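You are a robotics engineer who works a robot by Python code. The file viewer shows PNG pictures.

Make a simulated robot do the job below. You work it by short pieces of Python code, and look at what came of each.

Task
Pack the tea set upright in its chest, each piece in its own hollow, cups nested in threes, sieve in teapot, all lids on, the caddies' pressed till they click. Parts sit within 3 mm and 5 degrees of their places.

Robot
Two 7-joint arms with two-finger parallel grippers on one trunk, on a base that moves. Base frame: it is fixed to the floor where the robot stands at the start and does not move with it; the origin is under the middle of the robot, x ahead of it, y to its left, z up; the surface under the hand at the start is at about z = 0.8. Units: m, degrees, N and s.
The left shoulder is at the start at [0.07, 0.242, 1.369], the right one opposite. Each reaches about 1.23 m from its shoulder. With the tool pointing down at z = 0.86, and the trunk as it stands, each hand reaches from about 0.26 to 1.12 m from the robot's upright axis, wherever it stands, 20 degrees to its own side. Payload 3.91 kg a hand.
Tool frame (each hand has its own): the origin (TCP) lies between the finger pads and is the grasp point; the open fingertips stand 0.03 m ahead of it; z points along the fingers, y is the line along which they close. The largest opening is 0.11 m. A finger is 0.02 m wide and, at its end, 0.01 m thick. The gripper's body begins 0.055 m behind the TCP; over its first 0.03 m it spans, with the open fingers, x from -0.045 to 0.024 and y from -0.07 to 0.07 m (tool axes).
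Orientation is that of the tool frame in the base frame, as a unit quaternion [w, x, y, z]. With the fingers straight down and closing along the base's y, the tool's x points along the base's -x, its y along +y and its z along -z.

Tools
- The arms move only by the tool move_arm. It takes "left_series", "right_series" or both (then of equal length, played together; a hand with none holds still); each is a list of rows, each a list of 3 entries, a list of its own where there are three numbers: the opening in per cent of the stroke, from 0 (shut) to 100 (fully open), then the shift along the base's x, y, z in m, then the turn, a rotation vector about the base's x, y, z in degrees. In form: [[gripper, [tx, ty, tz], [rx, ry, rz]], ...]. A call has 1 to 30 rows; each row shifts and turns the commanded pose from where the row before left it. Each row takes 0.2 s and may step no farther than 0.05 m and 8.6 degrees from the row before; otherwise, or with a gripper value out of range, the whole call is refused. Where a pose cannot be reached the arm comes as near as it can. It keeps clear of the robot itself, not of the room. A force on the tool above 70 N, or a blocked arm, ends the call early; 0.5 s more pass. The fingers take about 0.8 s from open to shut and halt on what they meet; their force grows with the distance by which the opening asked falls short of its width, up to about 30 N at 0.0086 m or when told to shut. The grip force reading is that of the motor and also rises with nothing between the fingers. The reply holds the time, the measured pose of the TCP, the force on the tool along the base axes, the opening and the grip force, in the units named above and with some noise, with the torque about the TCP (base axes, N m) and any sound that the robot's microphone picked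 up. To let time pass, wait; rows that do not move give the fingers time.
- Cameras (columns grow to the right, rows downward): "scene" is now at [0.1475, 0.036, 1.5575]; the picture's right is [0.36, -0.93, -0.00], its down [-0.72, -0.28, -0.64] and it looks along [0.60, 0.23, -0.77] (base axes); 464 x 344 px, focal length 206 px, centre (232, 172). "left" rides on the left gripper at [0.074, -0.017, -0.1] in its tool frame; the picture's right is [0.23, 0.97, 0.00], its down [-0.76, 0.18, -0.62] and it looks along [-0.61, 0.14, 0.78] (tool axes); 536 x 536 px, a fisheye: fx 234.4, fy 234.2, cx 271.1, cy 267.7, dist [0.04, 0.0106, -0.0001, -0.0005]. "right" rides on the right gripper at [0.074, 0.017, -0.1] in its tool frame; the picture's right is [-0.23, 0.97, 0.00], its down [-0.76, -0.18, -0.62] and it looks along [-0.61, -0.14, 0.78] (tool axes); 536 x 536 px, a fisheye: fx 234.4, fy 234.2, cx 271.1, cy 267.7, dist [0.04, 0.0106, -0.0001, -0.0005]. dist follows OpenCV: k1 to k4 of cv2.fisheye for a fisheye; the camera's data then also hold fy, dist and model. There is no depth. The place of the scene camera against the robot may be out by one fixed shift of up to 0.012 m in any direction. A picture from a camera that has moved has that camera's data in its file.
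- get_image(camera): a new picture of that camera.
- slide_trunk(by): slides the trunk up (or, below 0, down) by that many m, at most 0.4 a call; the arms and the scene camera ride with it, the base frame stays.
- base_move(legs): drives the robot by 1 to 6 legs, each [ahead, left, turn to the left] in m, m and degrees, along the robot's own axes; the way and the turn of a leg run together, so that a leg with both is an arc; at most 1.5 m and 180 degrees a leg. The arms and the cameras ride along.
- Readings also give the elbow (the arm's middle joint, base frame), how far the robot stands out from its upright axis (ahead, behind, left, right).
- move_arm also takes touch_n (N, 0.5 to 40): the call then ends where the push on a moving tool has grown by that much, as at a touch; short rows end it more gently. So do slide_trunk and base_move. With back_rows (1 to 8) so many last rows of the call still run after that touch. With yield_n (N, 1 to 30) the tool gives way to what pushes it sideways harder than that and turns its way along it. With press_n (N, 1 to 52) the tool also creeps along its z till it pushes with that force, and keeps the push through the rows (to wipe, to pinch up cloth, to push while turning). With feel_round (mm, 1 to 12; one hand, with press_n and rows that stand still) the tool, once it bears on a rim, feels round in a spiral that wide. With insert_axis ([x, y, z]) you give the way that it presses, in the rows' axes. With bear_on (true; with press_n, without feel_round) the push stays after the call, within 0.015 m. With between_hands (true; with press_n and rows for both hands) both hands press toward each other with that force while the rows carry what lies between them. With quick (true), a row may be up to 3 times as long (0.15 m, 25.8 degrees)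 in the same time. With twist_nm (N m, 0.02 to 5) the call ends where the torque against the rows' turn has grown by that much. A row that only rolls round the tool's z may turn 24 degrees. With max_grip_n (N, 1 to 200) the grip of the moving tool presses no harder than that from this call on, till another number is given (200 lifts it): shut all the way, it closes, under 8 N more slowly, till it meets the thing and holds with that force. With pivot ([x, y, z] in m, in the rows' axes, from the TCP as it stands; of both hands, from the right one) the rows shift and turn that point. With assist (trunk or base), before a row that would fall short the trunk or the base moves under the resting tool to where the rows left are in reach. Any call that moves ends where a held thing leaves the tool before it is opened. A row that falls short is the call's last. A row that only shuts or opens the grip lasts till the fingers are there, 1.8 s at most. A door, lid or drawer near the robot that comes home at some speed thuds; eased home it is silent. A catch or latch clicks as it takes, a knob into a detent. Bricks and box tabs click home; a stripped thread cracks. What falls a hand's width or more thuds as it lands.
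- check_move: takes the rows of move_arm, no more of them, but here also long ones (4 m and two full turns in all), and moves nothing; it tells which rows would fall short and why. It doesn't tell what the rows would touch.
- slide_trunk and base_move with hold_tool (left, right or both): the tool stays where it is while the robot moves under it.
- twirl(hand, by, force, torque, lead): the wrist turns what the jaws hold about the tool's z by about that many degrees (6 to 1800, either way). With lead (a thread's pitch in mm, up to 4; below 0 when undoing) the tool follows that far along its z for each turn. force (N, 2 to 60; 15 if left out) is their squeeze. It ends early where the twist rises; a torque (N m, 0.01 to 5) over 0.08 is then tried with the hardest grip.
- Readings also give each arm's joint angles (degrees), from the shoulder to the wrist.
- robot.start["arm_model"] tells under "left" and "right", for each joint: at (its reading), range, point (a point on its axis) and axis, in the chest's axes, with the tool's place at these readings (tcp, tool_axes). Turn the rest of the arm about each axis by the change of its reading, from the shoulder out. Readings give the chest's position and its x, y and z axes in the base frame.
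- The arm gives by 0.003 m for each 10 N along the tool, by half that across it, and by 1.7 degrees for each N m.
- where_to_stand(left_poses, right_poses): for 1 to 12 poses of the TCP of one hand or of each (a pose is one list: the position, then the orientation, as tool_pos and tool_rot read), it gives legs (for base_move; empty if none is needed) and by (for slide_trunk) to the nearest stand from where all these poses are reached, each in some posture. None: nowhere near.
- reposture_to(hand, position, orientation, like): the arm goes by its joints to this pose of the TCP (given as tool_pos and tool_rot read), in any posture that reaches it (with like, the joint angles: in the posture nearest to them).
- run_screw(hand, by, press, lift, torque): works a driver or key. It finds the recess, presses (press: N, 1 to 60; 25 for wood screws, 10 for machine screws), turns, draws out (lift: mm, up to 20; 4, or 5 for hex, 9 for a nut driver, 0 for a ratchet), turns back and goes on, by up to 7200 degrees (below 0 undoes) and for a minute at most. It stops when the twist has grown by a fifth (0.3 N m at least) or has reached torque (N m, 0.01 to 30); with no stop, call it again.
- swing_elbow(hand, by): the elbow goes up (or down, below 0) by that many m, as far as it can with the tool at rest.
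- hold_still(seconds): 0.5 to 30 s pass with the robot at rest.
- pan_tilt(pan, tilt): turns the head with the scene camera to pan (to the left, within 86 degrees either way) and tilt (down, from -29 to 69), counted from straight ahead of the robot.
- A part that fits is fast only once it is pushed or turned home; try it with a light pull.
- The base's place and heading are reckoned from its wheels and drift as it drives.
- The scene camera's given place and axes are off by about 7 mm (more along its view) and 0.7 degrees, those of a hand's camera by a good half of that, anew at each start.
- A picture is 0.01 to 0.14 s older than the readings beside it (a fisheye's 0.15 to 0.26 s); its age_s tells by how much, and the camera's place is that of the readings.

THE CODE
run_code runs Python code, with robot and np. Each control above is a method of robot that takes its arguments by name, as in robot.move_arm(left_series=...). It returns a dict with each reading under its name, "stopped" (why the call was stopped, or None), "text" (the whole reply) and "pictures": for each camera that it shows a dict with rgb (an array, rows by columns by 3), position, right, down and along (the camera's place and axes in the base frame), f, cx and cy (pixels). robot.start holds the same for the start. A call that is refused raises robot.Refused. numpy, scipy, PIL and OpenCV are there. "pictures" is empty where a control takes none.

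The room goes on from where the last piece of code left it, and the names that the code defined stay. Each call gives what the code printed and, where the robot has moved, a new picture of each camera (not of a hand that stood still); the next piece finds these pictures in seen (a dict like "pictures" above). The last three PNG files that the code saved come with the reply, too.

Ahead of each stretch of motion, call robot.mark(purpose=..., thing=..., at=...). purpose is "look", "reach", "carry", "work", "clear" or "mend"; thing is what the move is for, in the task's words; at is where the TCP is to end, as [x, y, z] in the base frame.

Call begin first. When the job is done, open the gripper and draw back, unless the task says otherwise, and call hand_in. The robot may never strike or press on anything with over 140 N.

Request:
begin()

```text
The code runs in /workdir/runs/start0.
time_s: 0.0
left_tool_pos: [0.628, 0.4554, 1.1091]
left_tool_rot: [0.0, 0.001, 1.0, 0.0]
left_wrist_force: [-0.7, -0.4, -0.4]
left_torque: [0.02, 0.0, -0.02]
left_opening: 0.1098
left_grip_force: 0.0
left_joint angles: [24.2, 57.9, -14.9, 119.5, 68.8, -113.9, 35.8]
left_elbow: [0.2245, 0.6964, 1.1143]
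right_tool_pos: [0.783, -0.1266, 1.066]
right_tool_rot: [-0.001, 0.0, 1.0, -0.001]
right_wrist_force: [-0.9, -0.1, -0.3]
right_torque: [0.01, -0.01, -0.05]
right_opening: 0.1101
right_grip_force: 0.0
right_joint angles: [61.1, 34.9, -62.5, 101.1, 68.0, -103.2, 57.8]
right_elbow: [0.4848, -0.5254, 1.1591]
trunk travel left (down, up): [-0.814, 0.126]
robot x, y, heading: [0.0018, 0.0016, 0.3]
stands out: [0.844, 0.27, 0.798, 0.617]
chest position: [0.012, 0.0034, 1.3678]
chest axes: [[1.0, 0.0, -0.0087], [0.0, 1.0, -0.002], [0.0087, 0.002, 1.0]]
head pan, tilt: [21.4, 49.7]
at 0 s; pictures: scene, right, left
```

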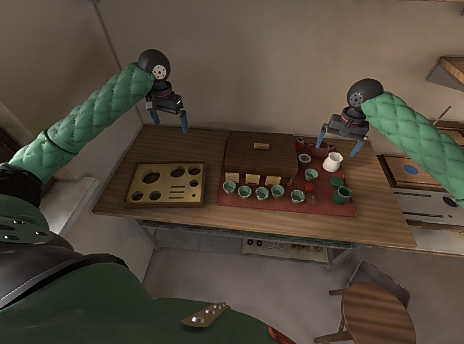

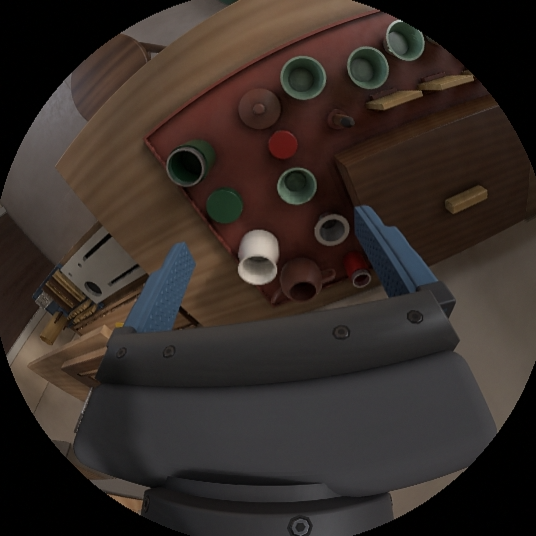

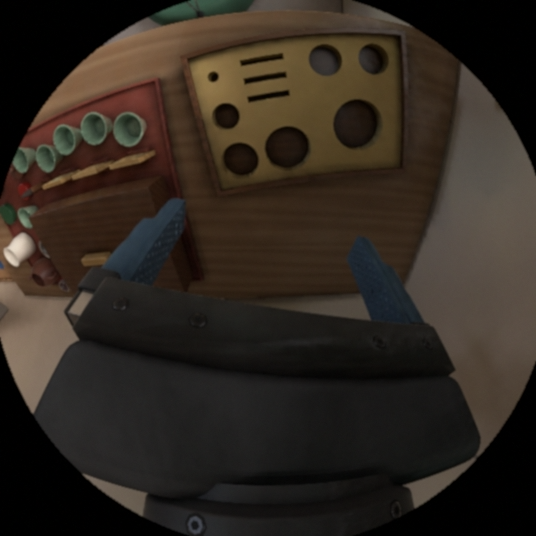

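```python
from PIL import Image
import cv2, json
print(robot.start.keys())
for k,p in robot.start['pictures'].items():
    print(k,{a:(b if a!='rgb' else b.shape) for a,b in p.items()})
print(robot.start['arm_model'])
def crop(p,x0,y0,x1,y1,s,name):
    im=Image.fromarray(p['rgb'][y0:y1,x0:x1]).resize((int((x1-x0)*s),int((y1-y0)*s)),Image.BICUBIC)
    im.save(name)
P=robot.start['pictures']
crop(P['scene'],90,100,420,260,4,'a.png')
crop(P['right'],130,0,536,330,3,'b.png')
crop(P['left'],0,0,440,310,3,'c.png')
```

```text
dict_keys(['stopped', 'text', 'time_s', 'left_tool_pos', 'left_tool_rot', 'left_wrist_force', 'left_torque', 'left_opening', 'left_grip_force', 'left_joint angles', 'left_elbow', 'right_tool_pos', 'right_tool_rot', 'right_wrist_force', 'right_torque', 'right_opening', 'right_grip_force', 'right_joint angles', 'right_elbow', 'trunk travel left (down, up)', 'robot x, y, heading', 'stands out', 'chest position', 'chest axes', 'head pan, tilt', 'pictures', 'arm_model'])
scene {'position': array([0.1475, 0.036 , 1.5575]), 'right': array([ 0.3644, -0.9312, -0.0013]), 'down': array([-0.7163, -0.2794, -0.6394]), 'along': array([ 0.5951,  0.2339, -0.7689]), 'f': 206.2, 'cx': 232.0, 'cy': 172.0, 'age_s': 0.041, 'rgb': (344, 464, 3)}
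right {'position': array([ 0.7086, -0.1096,  1.1665]), 'right': array([ 0.2278,  0.9738, -0.0013]), 'down': array([ 0.7624, -0.1775,  0.6222]), 'along': array([ 0.6057, -0.1428, -0.7828]), 'f': 234.4, 'cx': 271.1, 'cy': 267.7, 'fy': 234.2, 'dist': array([ 0.04  ,  0.0106, -0.0001, -0.0005]), 'model': 'fisheye', 'age_s': 0.253, 'rgb': (536, 536, 3)}
left {'position': array([0.5554, 0.4394, 1.2081]), 'right': array([-2.267e-01,  9.740e-01,  6.000e-04]), 'down': array([0.7616, 0.1769, 0.6235]), 'along': array([ 0.6071,  0.1418, -0.7819]), 'f': 234.4, 'cx': 271.1, 'cy': 267.7, 'fy': 234.2, 'dist': array([ 0.04  ,  0.0106, -0.0001, -0.0005]), 'model': 'fisheye', 'age_s': 0.202, 'rgb': (536, 536, 3)}
{'left': {'at': [24.17, 57.92, -14.86, 119.5, 68.8, -113.94, 35.81], 'range': [[-66.0, 170.0], [-23.0, 147.0], [-147.0, 147.0], [2.0, 144.0], [-164.0, 164.0], [-115.0, 115.0], [-172.0, 172.0]], 'point': [[0.0581, 0.1532, 0.0016], [0.0581, 0.2398, 0.0017], [0.0941, 0.3774, -0.0763], [0.214, 0.6935, -0.2507], [0.3561, 0.6327, -0.1961], [0.6054, 0.4505, -0.0549], [0.6063, 0.4507, -0.1099]], 'axis': [[0.0, -1.0, -0.002], [0.9087, -0.0008, 0.4174], [-0.2217, -0.8483, 0.4809], [0.1087, -0.5116, -0.8523], [-0.7343, 0.5366, -0.4158], [-0.5854, -0.8106, -0.0123], [-0.0161, -0.0035, 0.9999]], 'slides': [False, False, False, False, False, False, False], 'tcp': [0.6085, 0.4512, -0.2449], 'tool_axes': [[-0.9999, 0.0006, -0.0161], [0.0005, 1.0, 0.0035], [0.0161, 0.0035, -0.9999]]}, 'right': {'at': [61.09, 34.87, -62.5, 101.1, 68.0, -103.17, 57.85], 'range': [[-66.0, 170.0], [-23.0, 147.0], [-147.0, 147.0], [2.0, 144.0], [-164.0, 164.0], [-115.0, 115.0], [-172.0, 172.0]], 'point': [[0.0581, -0.1586, 0.0009], [0.0581, -0.2452, 0.0008], [0.1752, -0.3378, -0.0627], [0.4731, -0.527, -0.2048], [0.5863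, -0.411, -0.1798], [0.7609, -0.1313, -0.0988], [0.7618, -0.1312, -0.1538]], 'axis': [[0.0, -1.0, -0.002], [-0.4758, 0.0017, -0.8795], [0.7216, -0.5709, -0.3915], [0.1899, -0.3806, 0.905], [0.5143, 0.8238, 0.2386], [0.8466, -0.5321, 0.0125], [0.0164, 0.0027, -0.9999]], 'slides': [False, False, False, False, False, False, False], 'tcp': [0.764, -0.1308, -0.2887], 'tool_axes': [[-0.9999, 0.0, -0.0164], [-0.0001, 1.0, 0.0027], [0.0164, 0.0027, -0.9999]]}}
at 0 s; pictures: a.png, b.png, c.png
```

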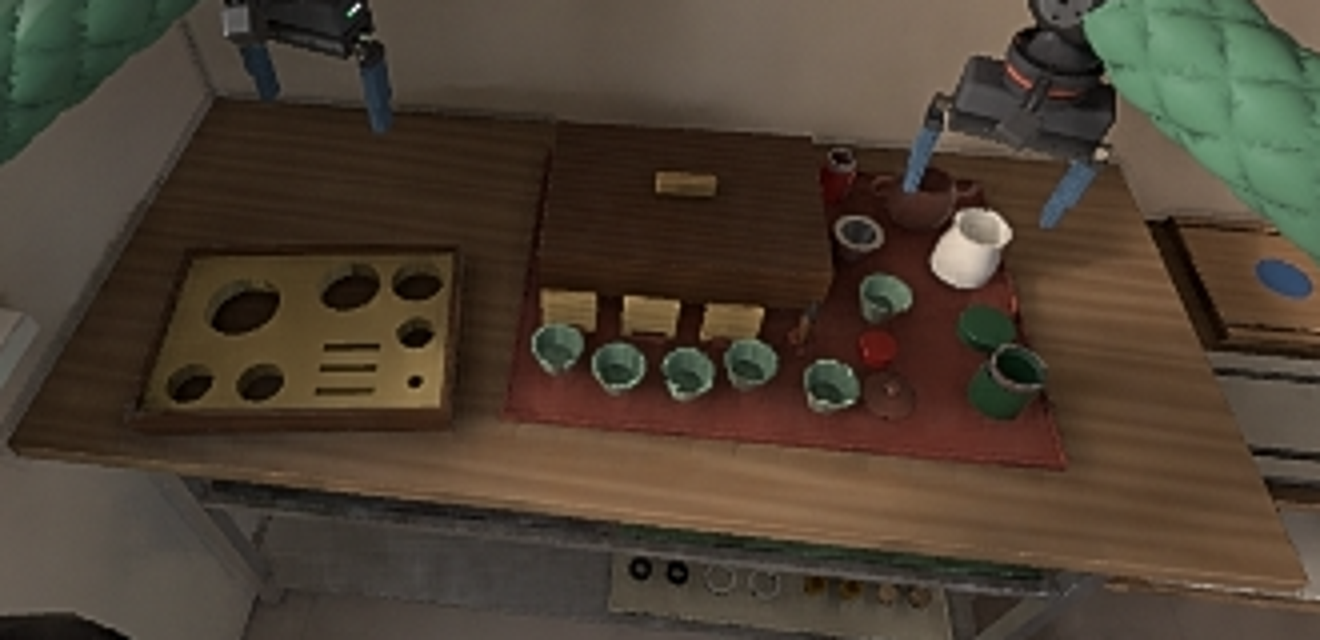

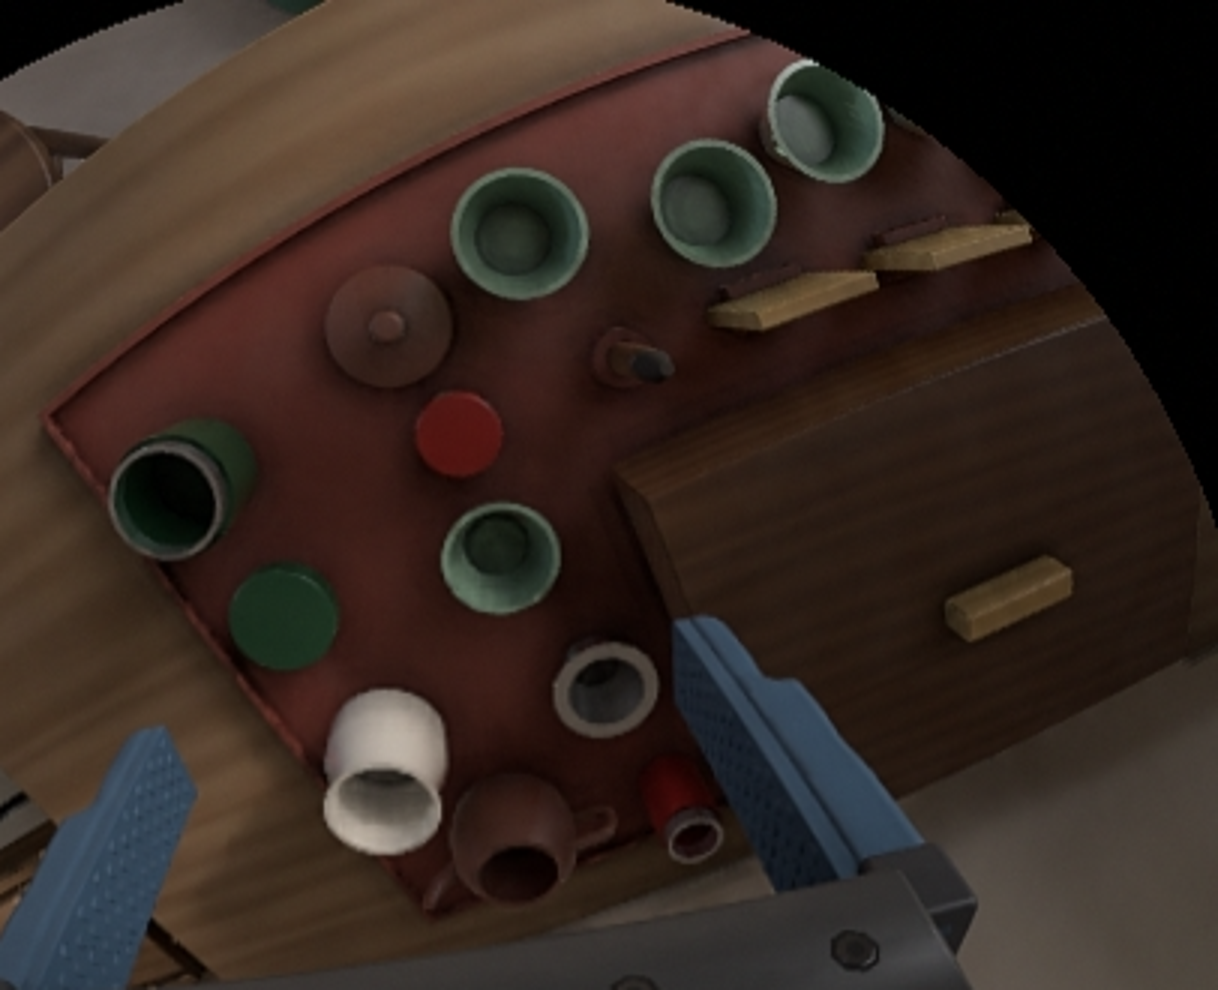

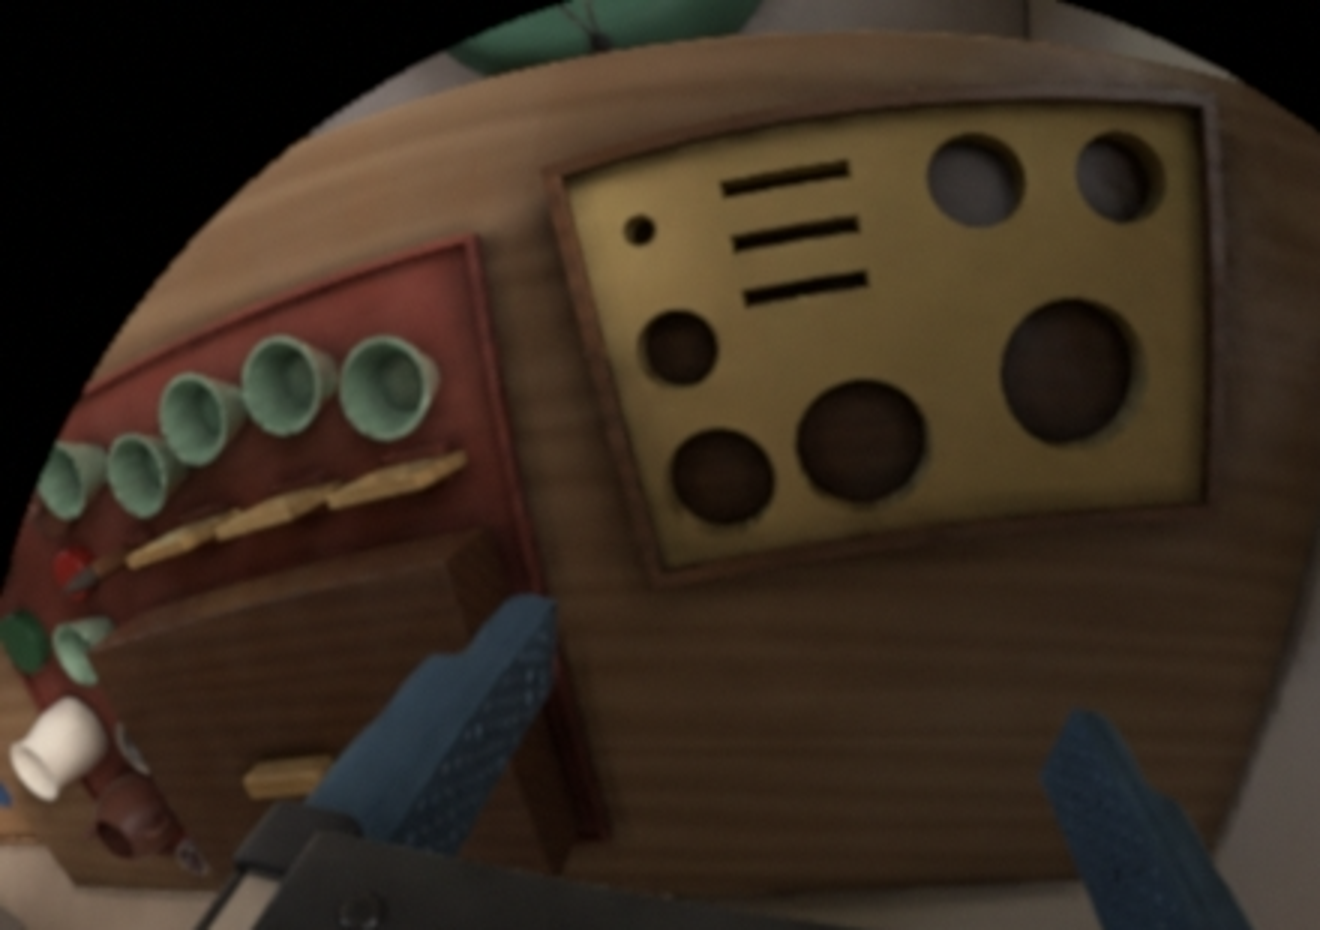

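```python
import numpy as np, cv2, time, pickle
from scipy.spatial.transform import Rotation as Rot
from scipy.optimize import least_squares
np.set_printoptions(precision=4,suppress=True,linewidth=160)
def camR(p): 
    M=np.stack([p['right'],p['down'],p['along']],1)
    u,s,vt=np.linalg.svd(M); return u@vt
def proj(p,X):
    X=np.asarray(X,float); c=(X-p['position'])@camR(p)
    if p.get('model')=='fisheye':
        r=np.hypot(c[...,0],c[...,1]); th=np.arctan2(r,c[...,2]); k=p['dist']
        td=th*(1+k[0]*th**2+k[1]*th**4+k[2]*th**6+k[3]*th**8)
        s=td/np.maximum(r,1e-12)
        return np.stack([p['f']*c[...,0]*s+p['cx'],p['fy']*c[...,1]*s+p['cy']],-1)
    return np.stack([p['f']*c[...,0]/c[...,2]+p['cx'],p['f']*c[...,1]/c[...,2]+p['cy']],-1)
def ray(p,uv):
    uv=np.asarray(uv,float)
    if p.get('model')=='fisheye':
        a=(uv[...,0]-p['cx'])/p['f']; b=(uv[...,1]-p['cy'])/p['fy']; td=np.hypot(a,b); th=td.copy(); k=p['dist']
        for i in range(12):
            f=th*(1+k[0]*th**2+k[1]*th**4+k[2]*th**6+k[3]*th**8)-td
            d=1+3*k[0]*th**2+5*k[1]*th**4+7*k[2]*th**6+9*k[3]*th**8
            th=th-f/d
        s=np.sin(th)/np.maximum(td,1e-12)
        c=np.stack([a*s,b*s,np.cos(th)],-1)
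    else:
        c=np.stack([(uv[...,0]-p['cx'])/p['f'],(uv[...,1]-p['cy'])/p['f'],np.ones(uv.shape[:-1])],-1)
        c=c/np.linalg.norm(c,axis=-1,keepdims=True)
    return c@camR(p).T
def onz(p,uv,z):
    d=ray(p,uv); t=(z-p['position'][2])/d[...,2]
    return p['position']+d*t[...,None]
def tri(obs):
    A=np.zeros((3,3)); b=np.zeros(3)
    for p,uv in obs:
        d=ray(p,uv); M=np.eye(3)-np.outer(d,d); A+=M; b+=M@p['position']
    X=np.linalg.solve(A,b)
    return X,[np.round(proj(p,X)-np.array(uv),1) for p,uv in obs]
def grab(cam,n=6):
    ps=[robot.get_image(camera=cam) for i in range(n)]
    q=[r['pictures'][cam] for r in ps]
    p=dict(q[-1]); p['rgb']=np.mean([a['rgb'].astype(np.float32) for a in q],0)
    for k in ['position','right','down','along']: p[k]=np.mean([a[k] for a in q],0)
    p['cam']=cam
    p['raw']=[{k:v for k,v in r.items() if k not in('pictures',)} for r in ps]
    return p
def u8(a,g=1.0,gam=1.0): return np.clip(255*(np.clip(a*g/255.,0,1))**gam,0,255).astype(np.uint8)
def ortho(p,z,x0,x1,y0,y1,res=0.0005,grid=0.02,g=1.0,gam=0.75):
    # picture: up = +x, left = +y
    xs=np.arange(x1,x0,-res); ys=np.arange(y1,y0,-res)
    X=np.stack([np.repeat(xs[:,None],len(ys),1),np.repeat(ys[None],len(xs),0),np.full((len(xs),len(ys)),z)],-1)
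    uv=proj(p,X).astype(np.float32)
    im=u8(cv2.remap(p['rgb'].astype(np.float32),uv[...,0],uv[...,1],cv2.INTER_CUBIC),g,gam).copy()
    if grid:
        for x in np.arange(np.ceil(x0/grid)*grid,x1,grid):
            r=int(round((x1-x)/res)); cv2.line(im,(0,r),(8,r),(255,255,0),1); cv2.putText(im,'%.2f'%x,(10,r+4),0,0.4,(255,255,0),1)
            for y in np.arange(np.ceil(y0/grid)*grid,y1,grid):
                c=int(round((y1-y)/res)); cv2.circle(im,(c,r),1,(0,255,255),-1)
        for y in np.arange(np.ceil(y0/grid)*grid,y1,grid):
            c=int(round((y1-y)/res)); cv2.line(im,(c,0),(c,8),(255,255,0),1); cv2.putText(im,'%.2f'%y,(c-16,20),0,0.4,(255,255,0),1)
    return im
def save(im,n): Image.fromarray(im).save(n)
r=robot.get_image(camera='left'); print(r.keys()); print(r['text'])
S0=grab('scene',10); L0=grab('left',10); R0=grab('right',10)
print(S0['position'],L0['position'],R0['position'])
save(ortho(S0,0.8,0.3,1.05,-0.45,0.85,0.001,0.05),'a.png')
save(ortho(L0,0.8,0.3,1.05,-0.45,0.85,0.001,0.05),'b.png')
save(ortho(R0,0.8,0.3,1.05,-0.45,0.85,0.001,0.05),'c.png')
```

```text
dict_keys(['stopped', 'text', 'taken', 'pictures'])
taken
[0.1475 0.036  1.5575] [0.5554 0.4394 1.2081] [ 0.7086 -0.1096  1.1665]
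at 0 s; pictures: a.png, b.png, c.png
```

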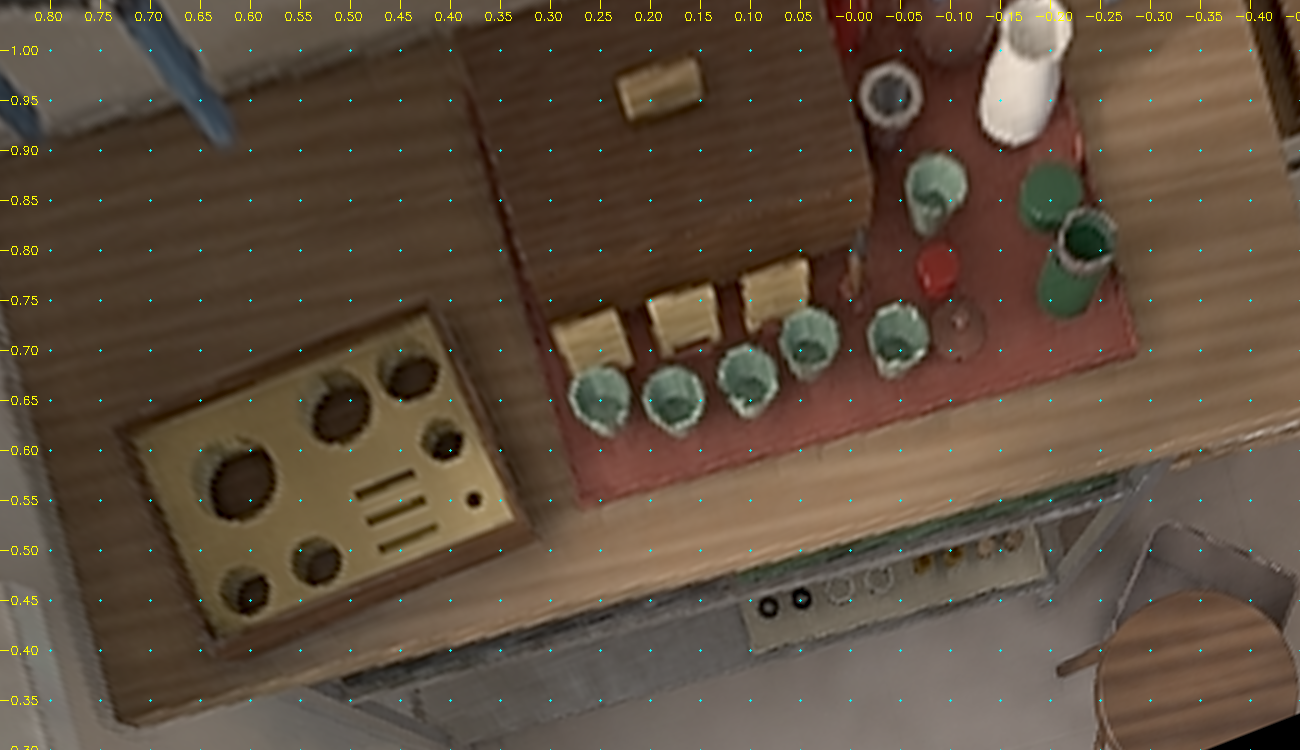

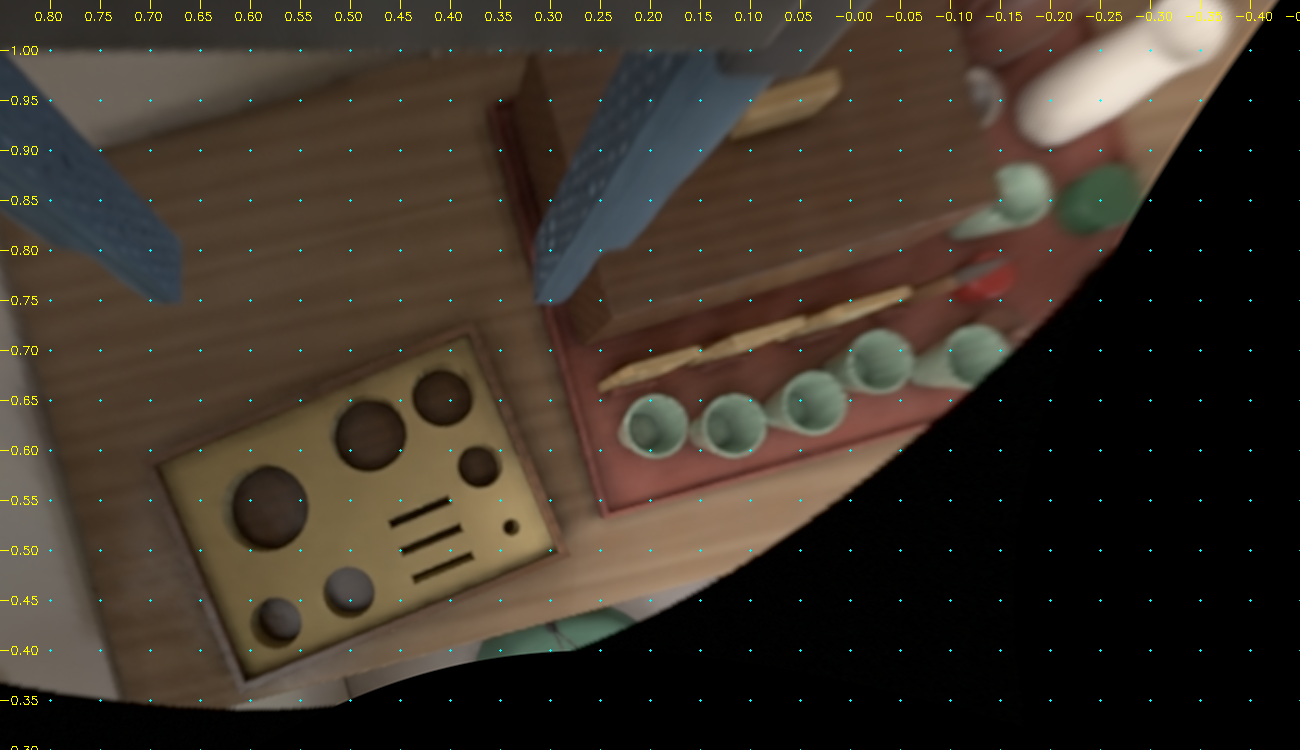

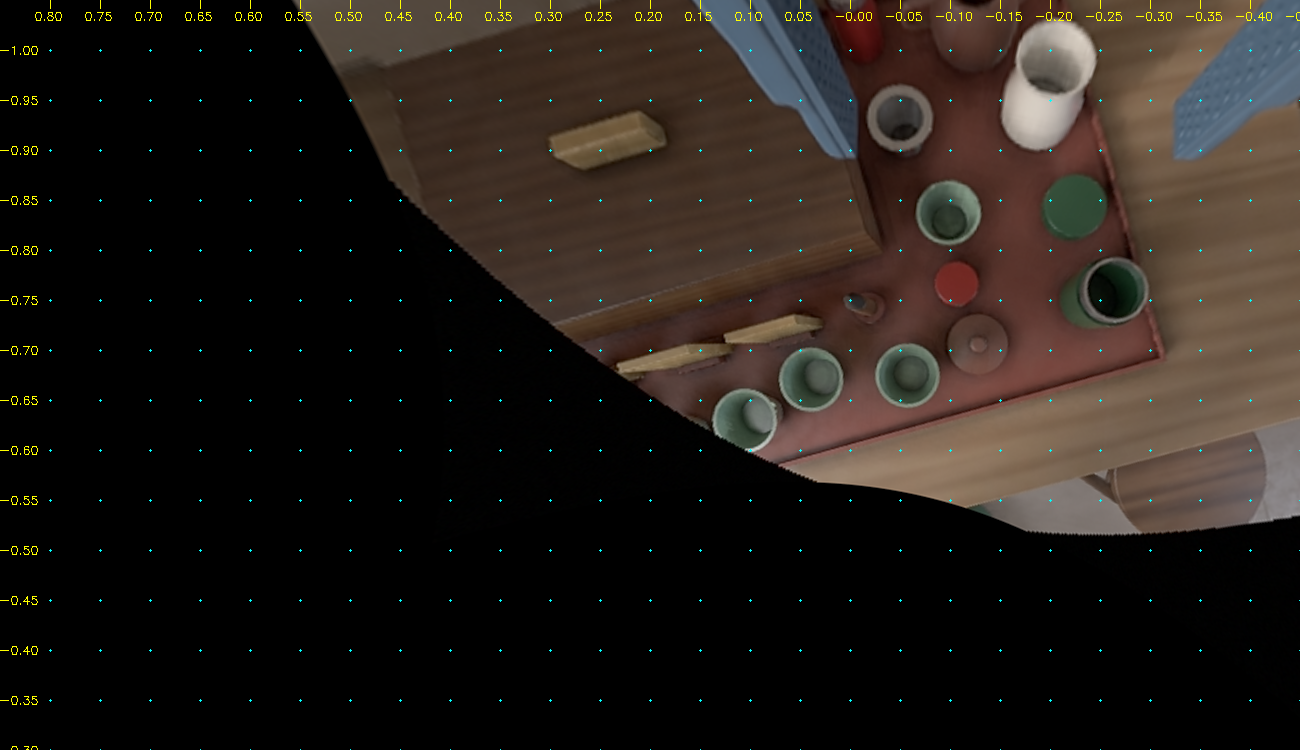

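```python
def zoom(p,x0,y0,x1,y1,s,g=1.0,gam=0.7,step=10,marks=None):
    a=p['rgb'].astype(np.float32)
    W=int((x1-x0)*s);H=int((y1-y0)*s)
    mx,my=np.meshgrid(x0+np.arange(W)/s,y0+np.arange(H)/s)
    im=u8(cv2.remap(a,mx.astype(np.float32),my.astype(np.float32),cv2.INTER_CUBIC),g,gam).copy()
    for x in range(int(np.ceil(x0/step))*step,int(x1),step):
        c=int((x-x0)*s); cv2.line(im,(c,0),(c,6),(255,255,0),1); cv2.putText(im,str(x),(c-12,18),0,0.38,(255,255,0),1)
    for y in range(int(np.ceil(y0/step))*step,int(y1),step):
        r=int((y-y0)*s); cv2.line(im,(0,r),(6,r),(255,255,0),1); cv2.putText(im,str(y),(8,r+4),0,0.38,(255,255,0),1)
    if marks is not None:
        for m in marks:
            m=np.atleast_2d(m)
            for u,v in m:
                if np.isfinite(u) and abs(u)<5000 and abs(v)<5000:
                    cv2.circle(im,(int(round((u-x0)*s*16)),int(round((v-y0)*s*16))),14,(0,255,255),-1,cv2.LINE_AA,4)
    return im
save(zoom(S0,115,150,225,220,11),'a.png')
save(zoom(S0,210,120,370,225,8),'b.png')
save(zoom(R0,200,160,400,320,6.5),'c.png')
```

```text
at 0 s; pictures: a.png, b.png, c.png
```

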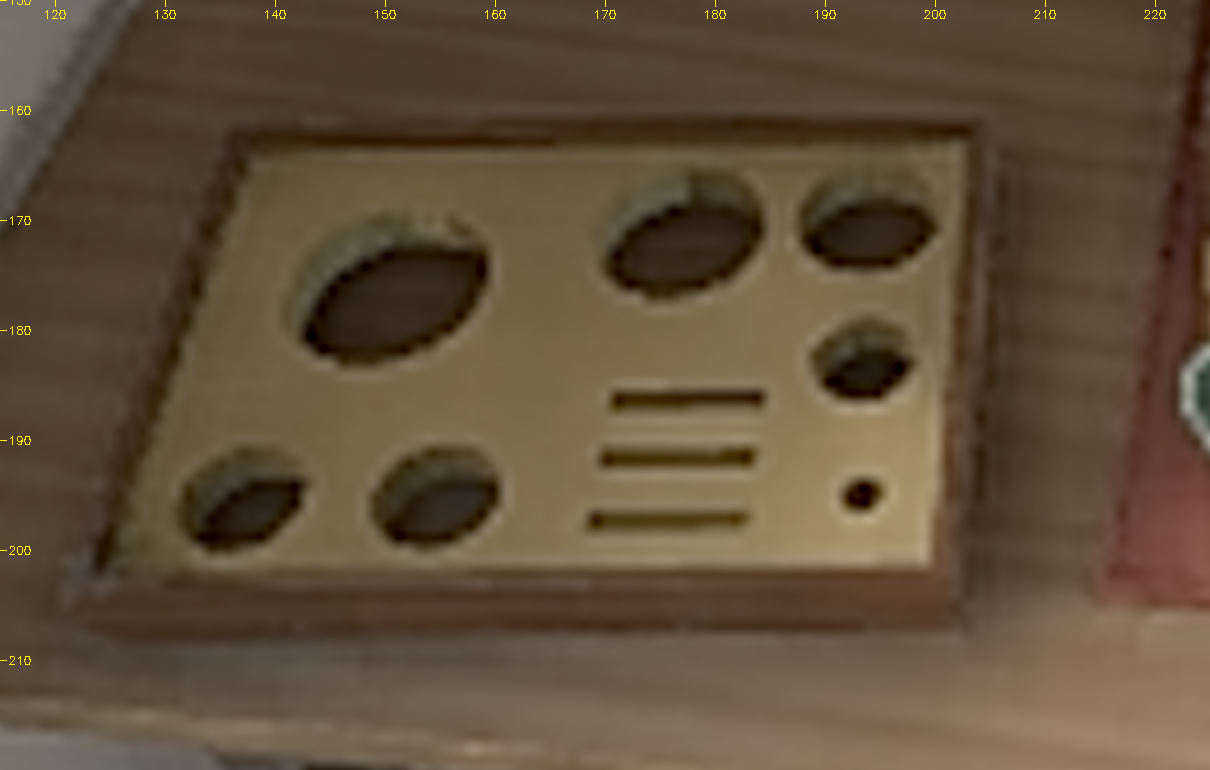

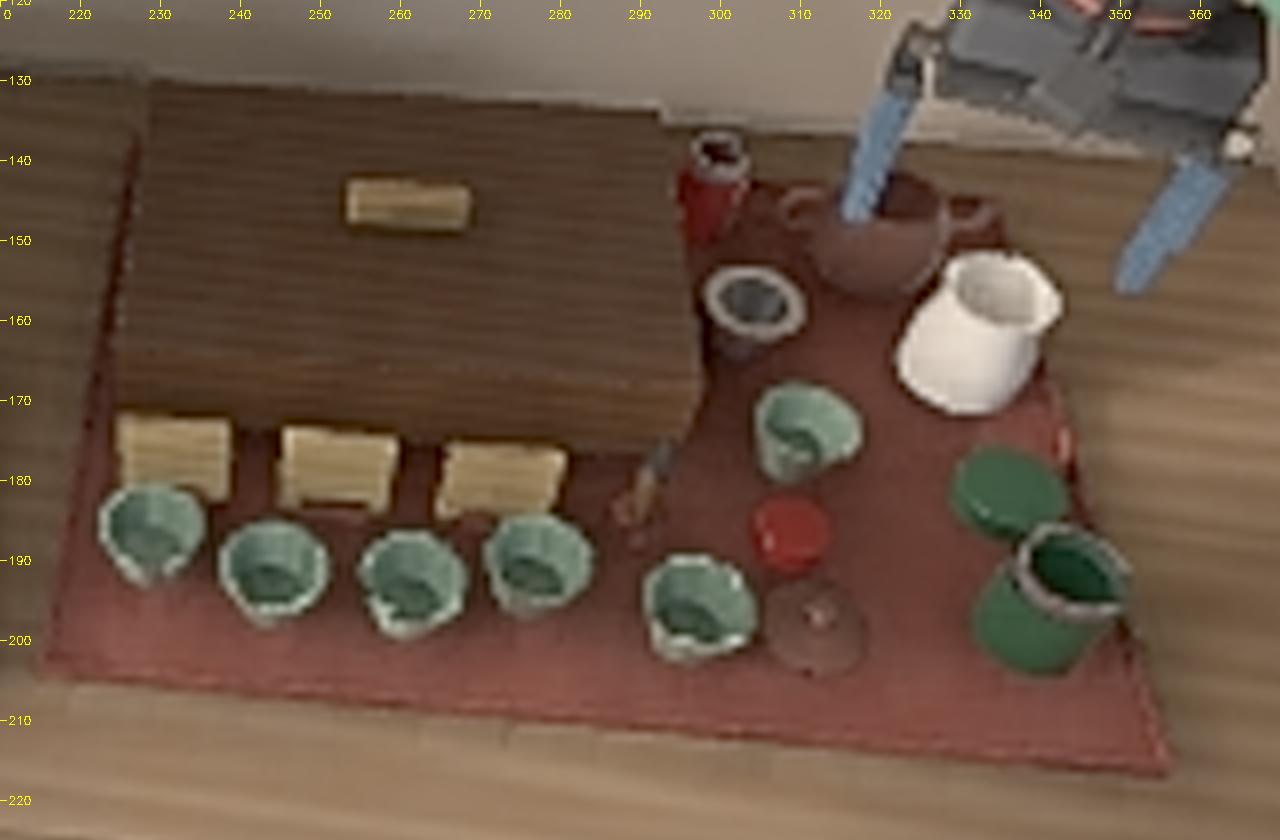

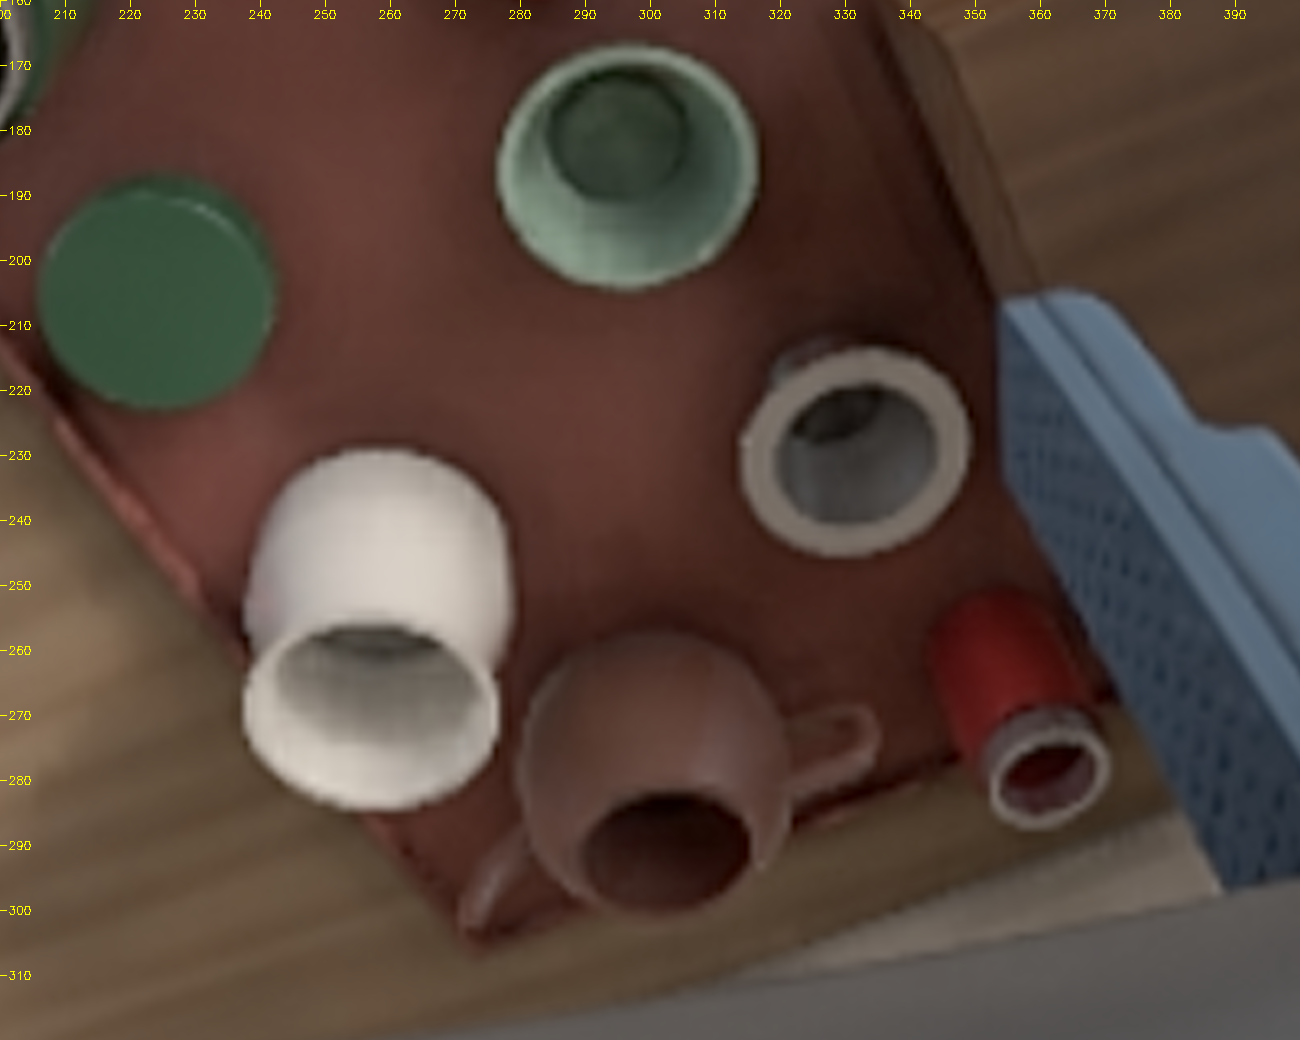

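```python
save(zoom(L0,175,20,420,205,5.4),'a.png')
save(zoom(R0,135,45,365,230,5.6),'b.png')
save(zoom(R0,320,10,510,220,5.4),'c.png')
```

```text
at 0 s; pictures: a.png, b.png, c.png
```

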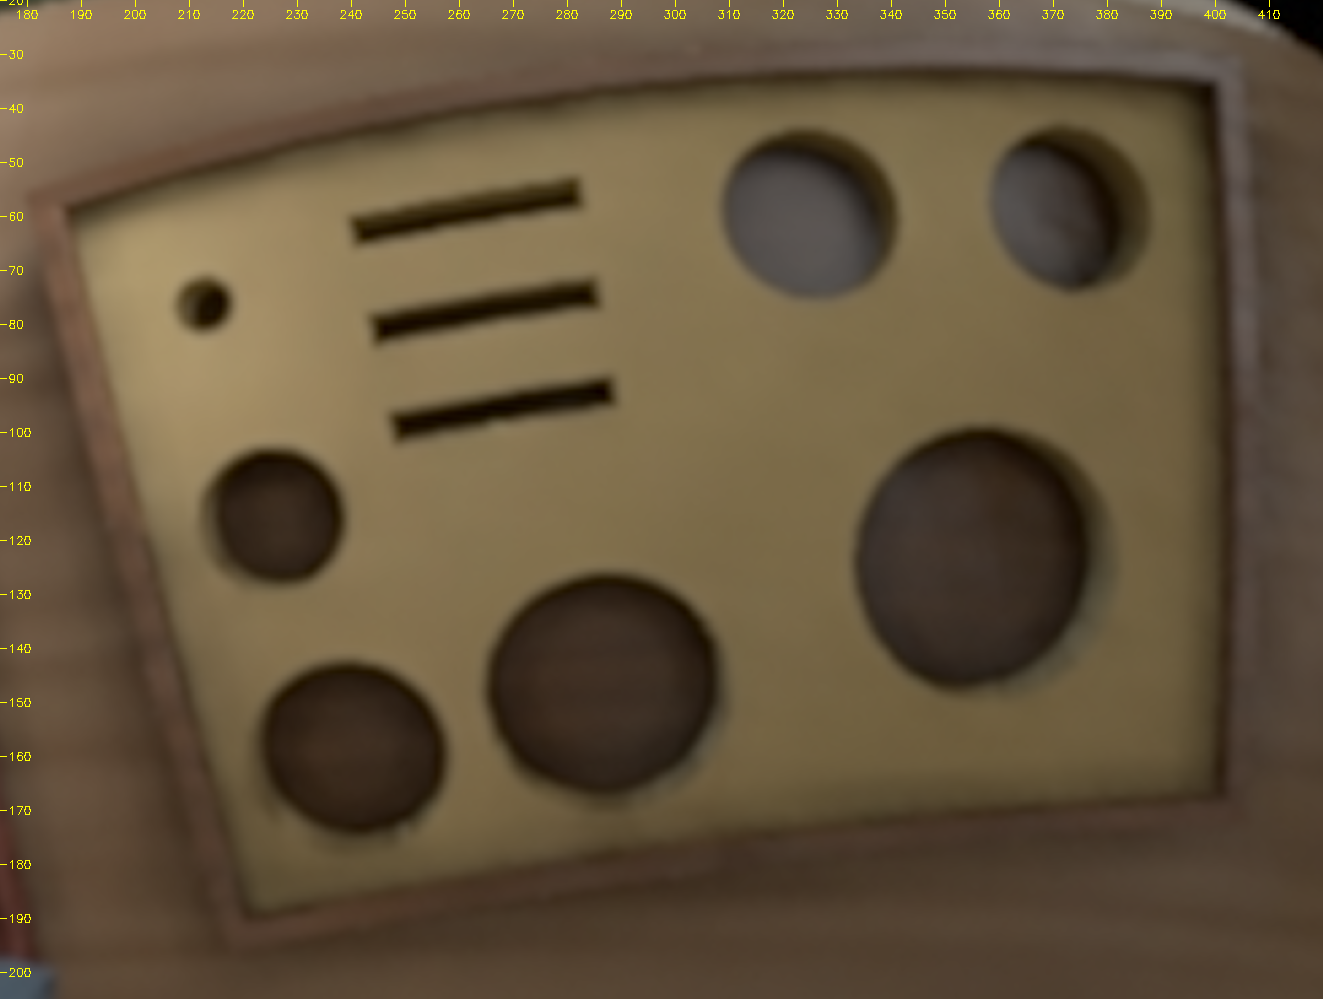

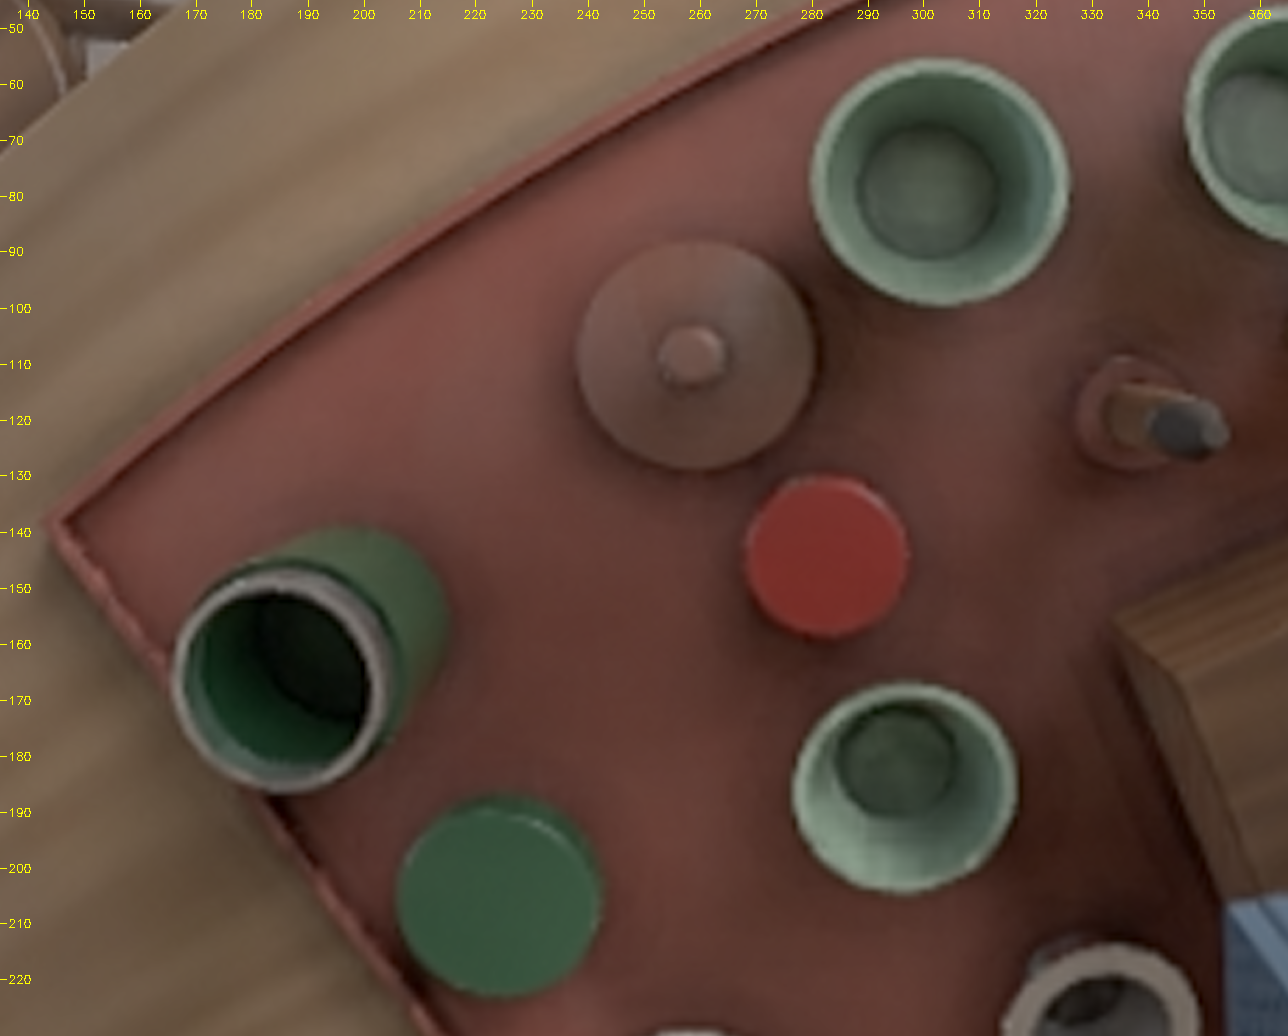

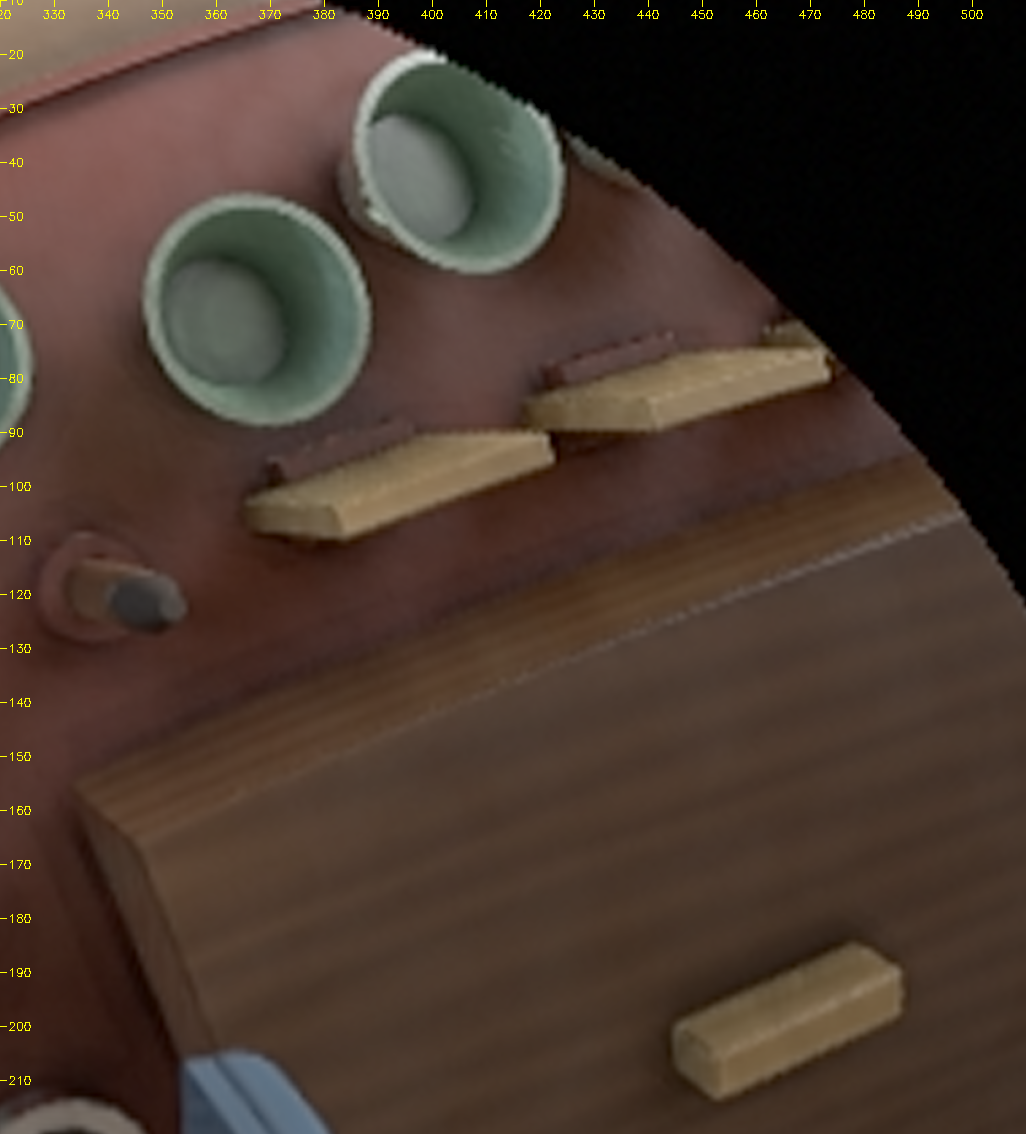

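```python
save(zoom(L0,0,70,210,300,5),'a.png')
save(zoom(S0,0,0,464,344,2.8,step=20,gam=0.55),'b.png')
save(zoom(L0,0,0,536,536,2,step=20,gam=0.55),'c.png')
```

```text
at 0 s; pictures: a.png, b.png, c.png
```

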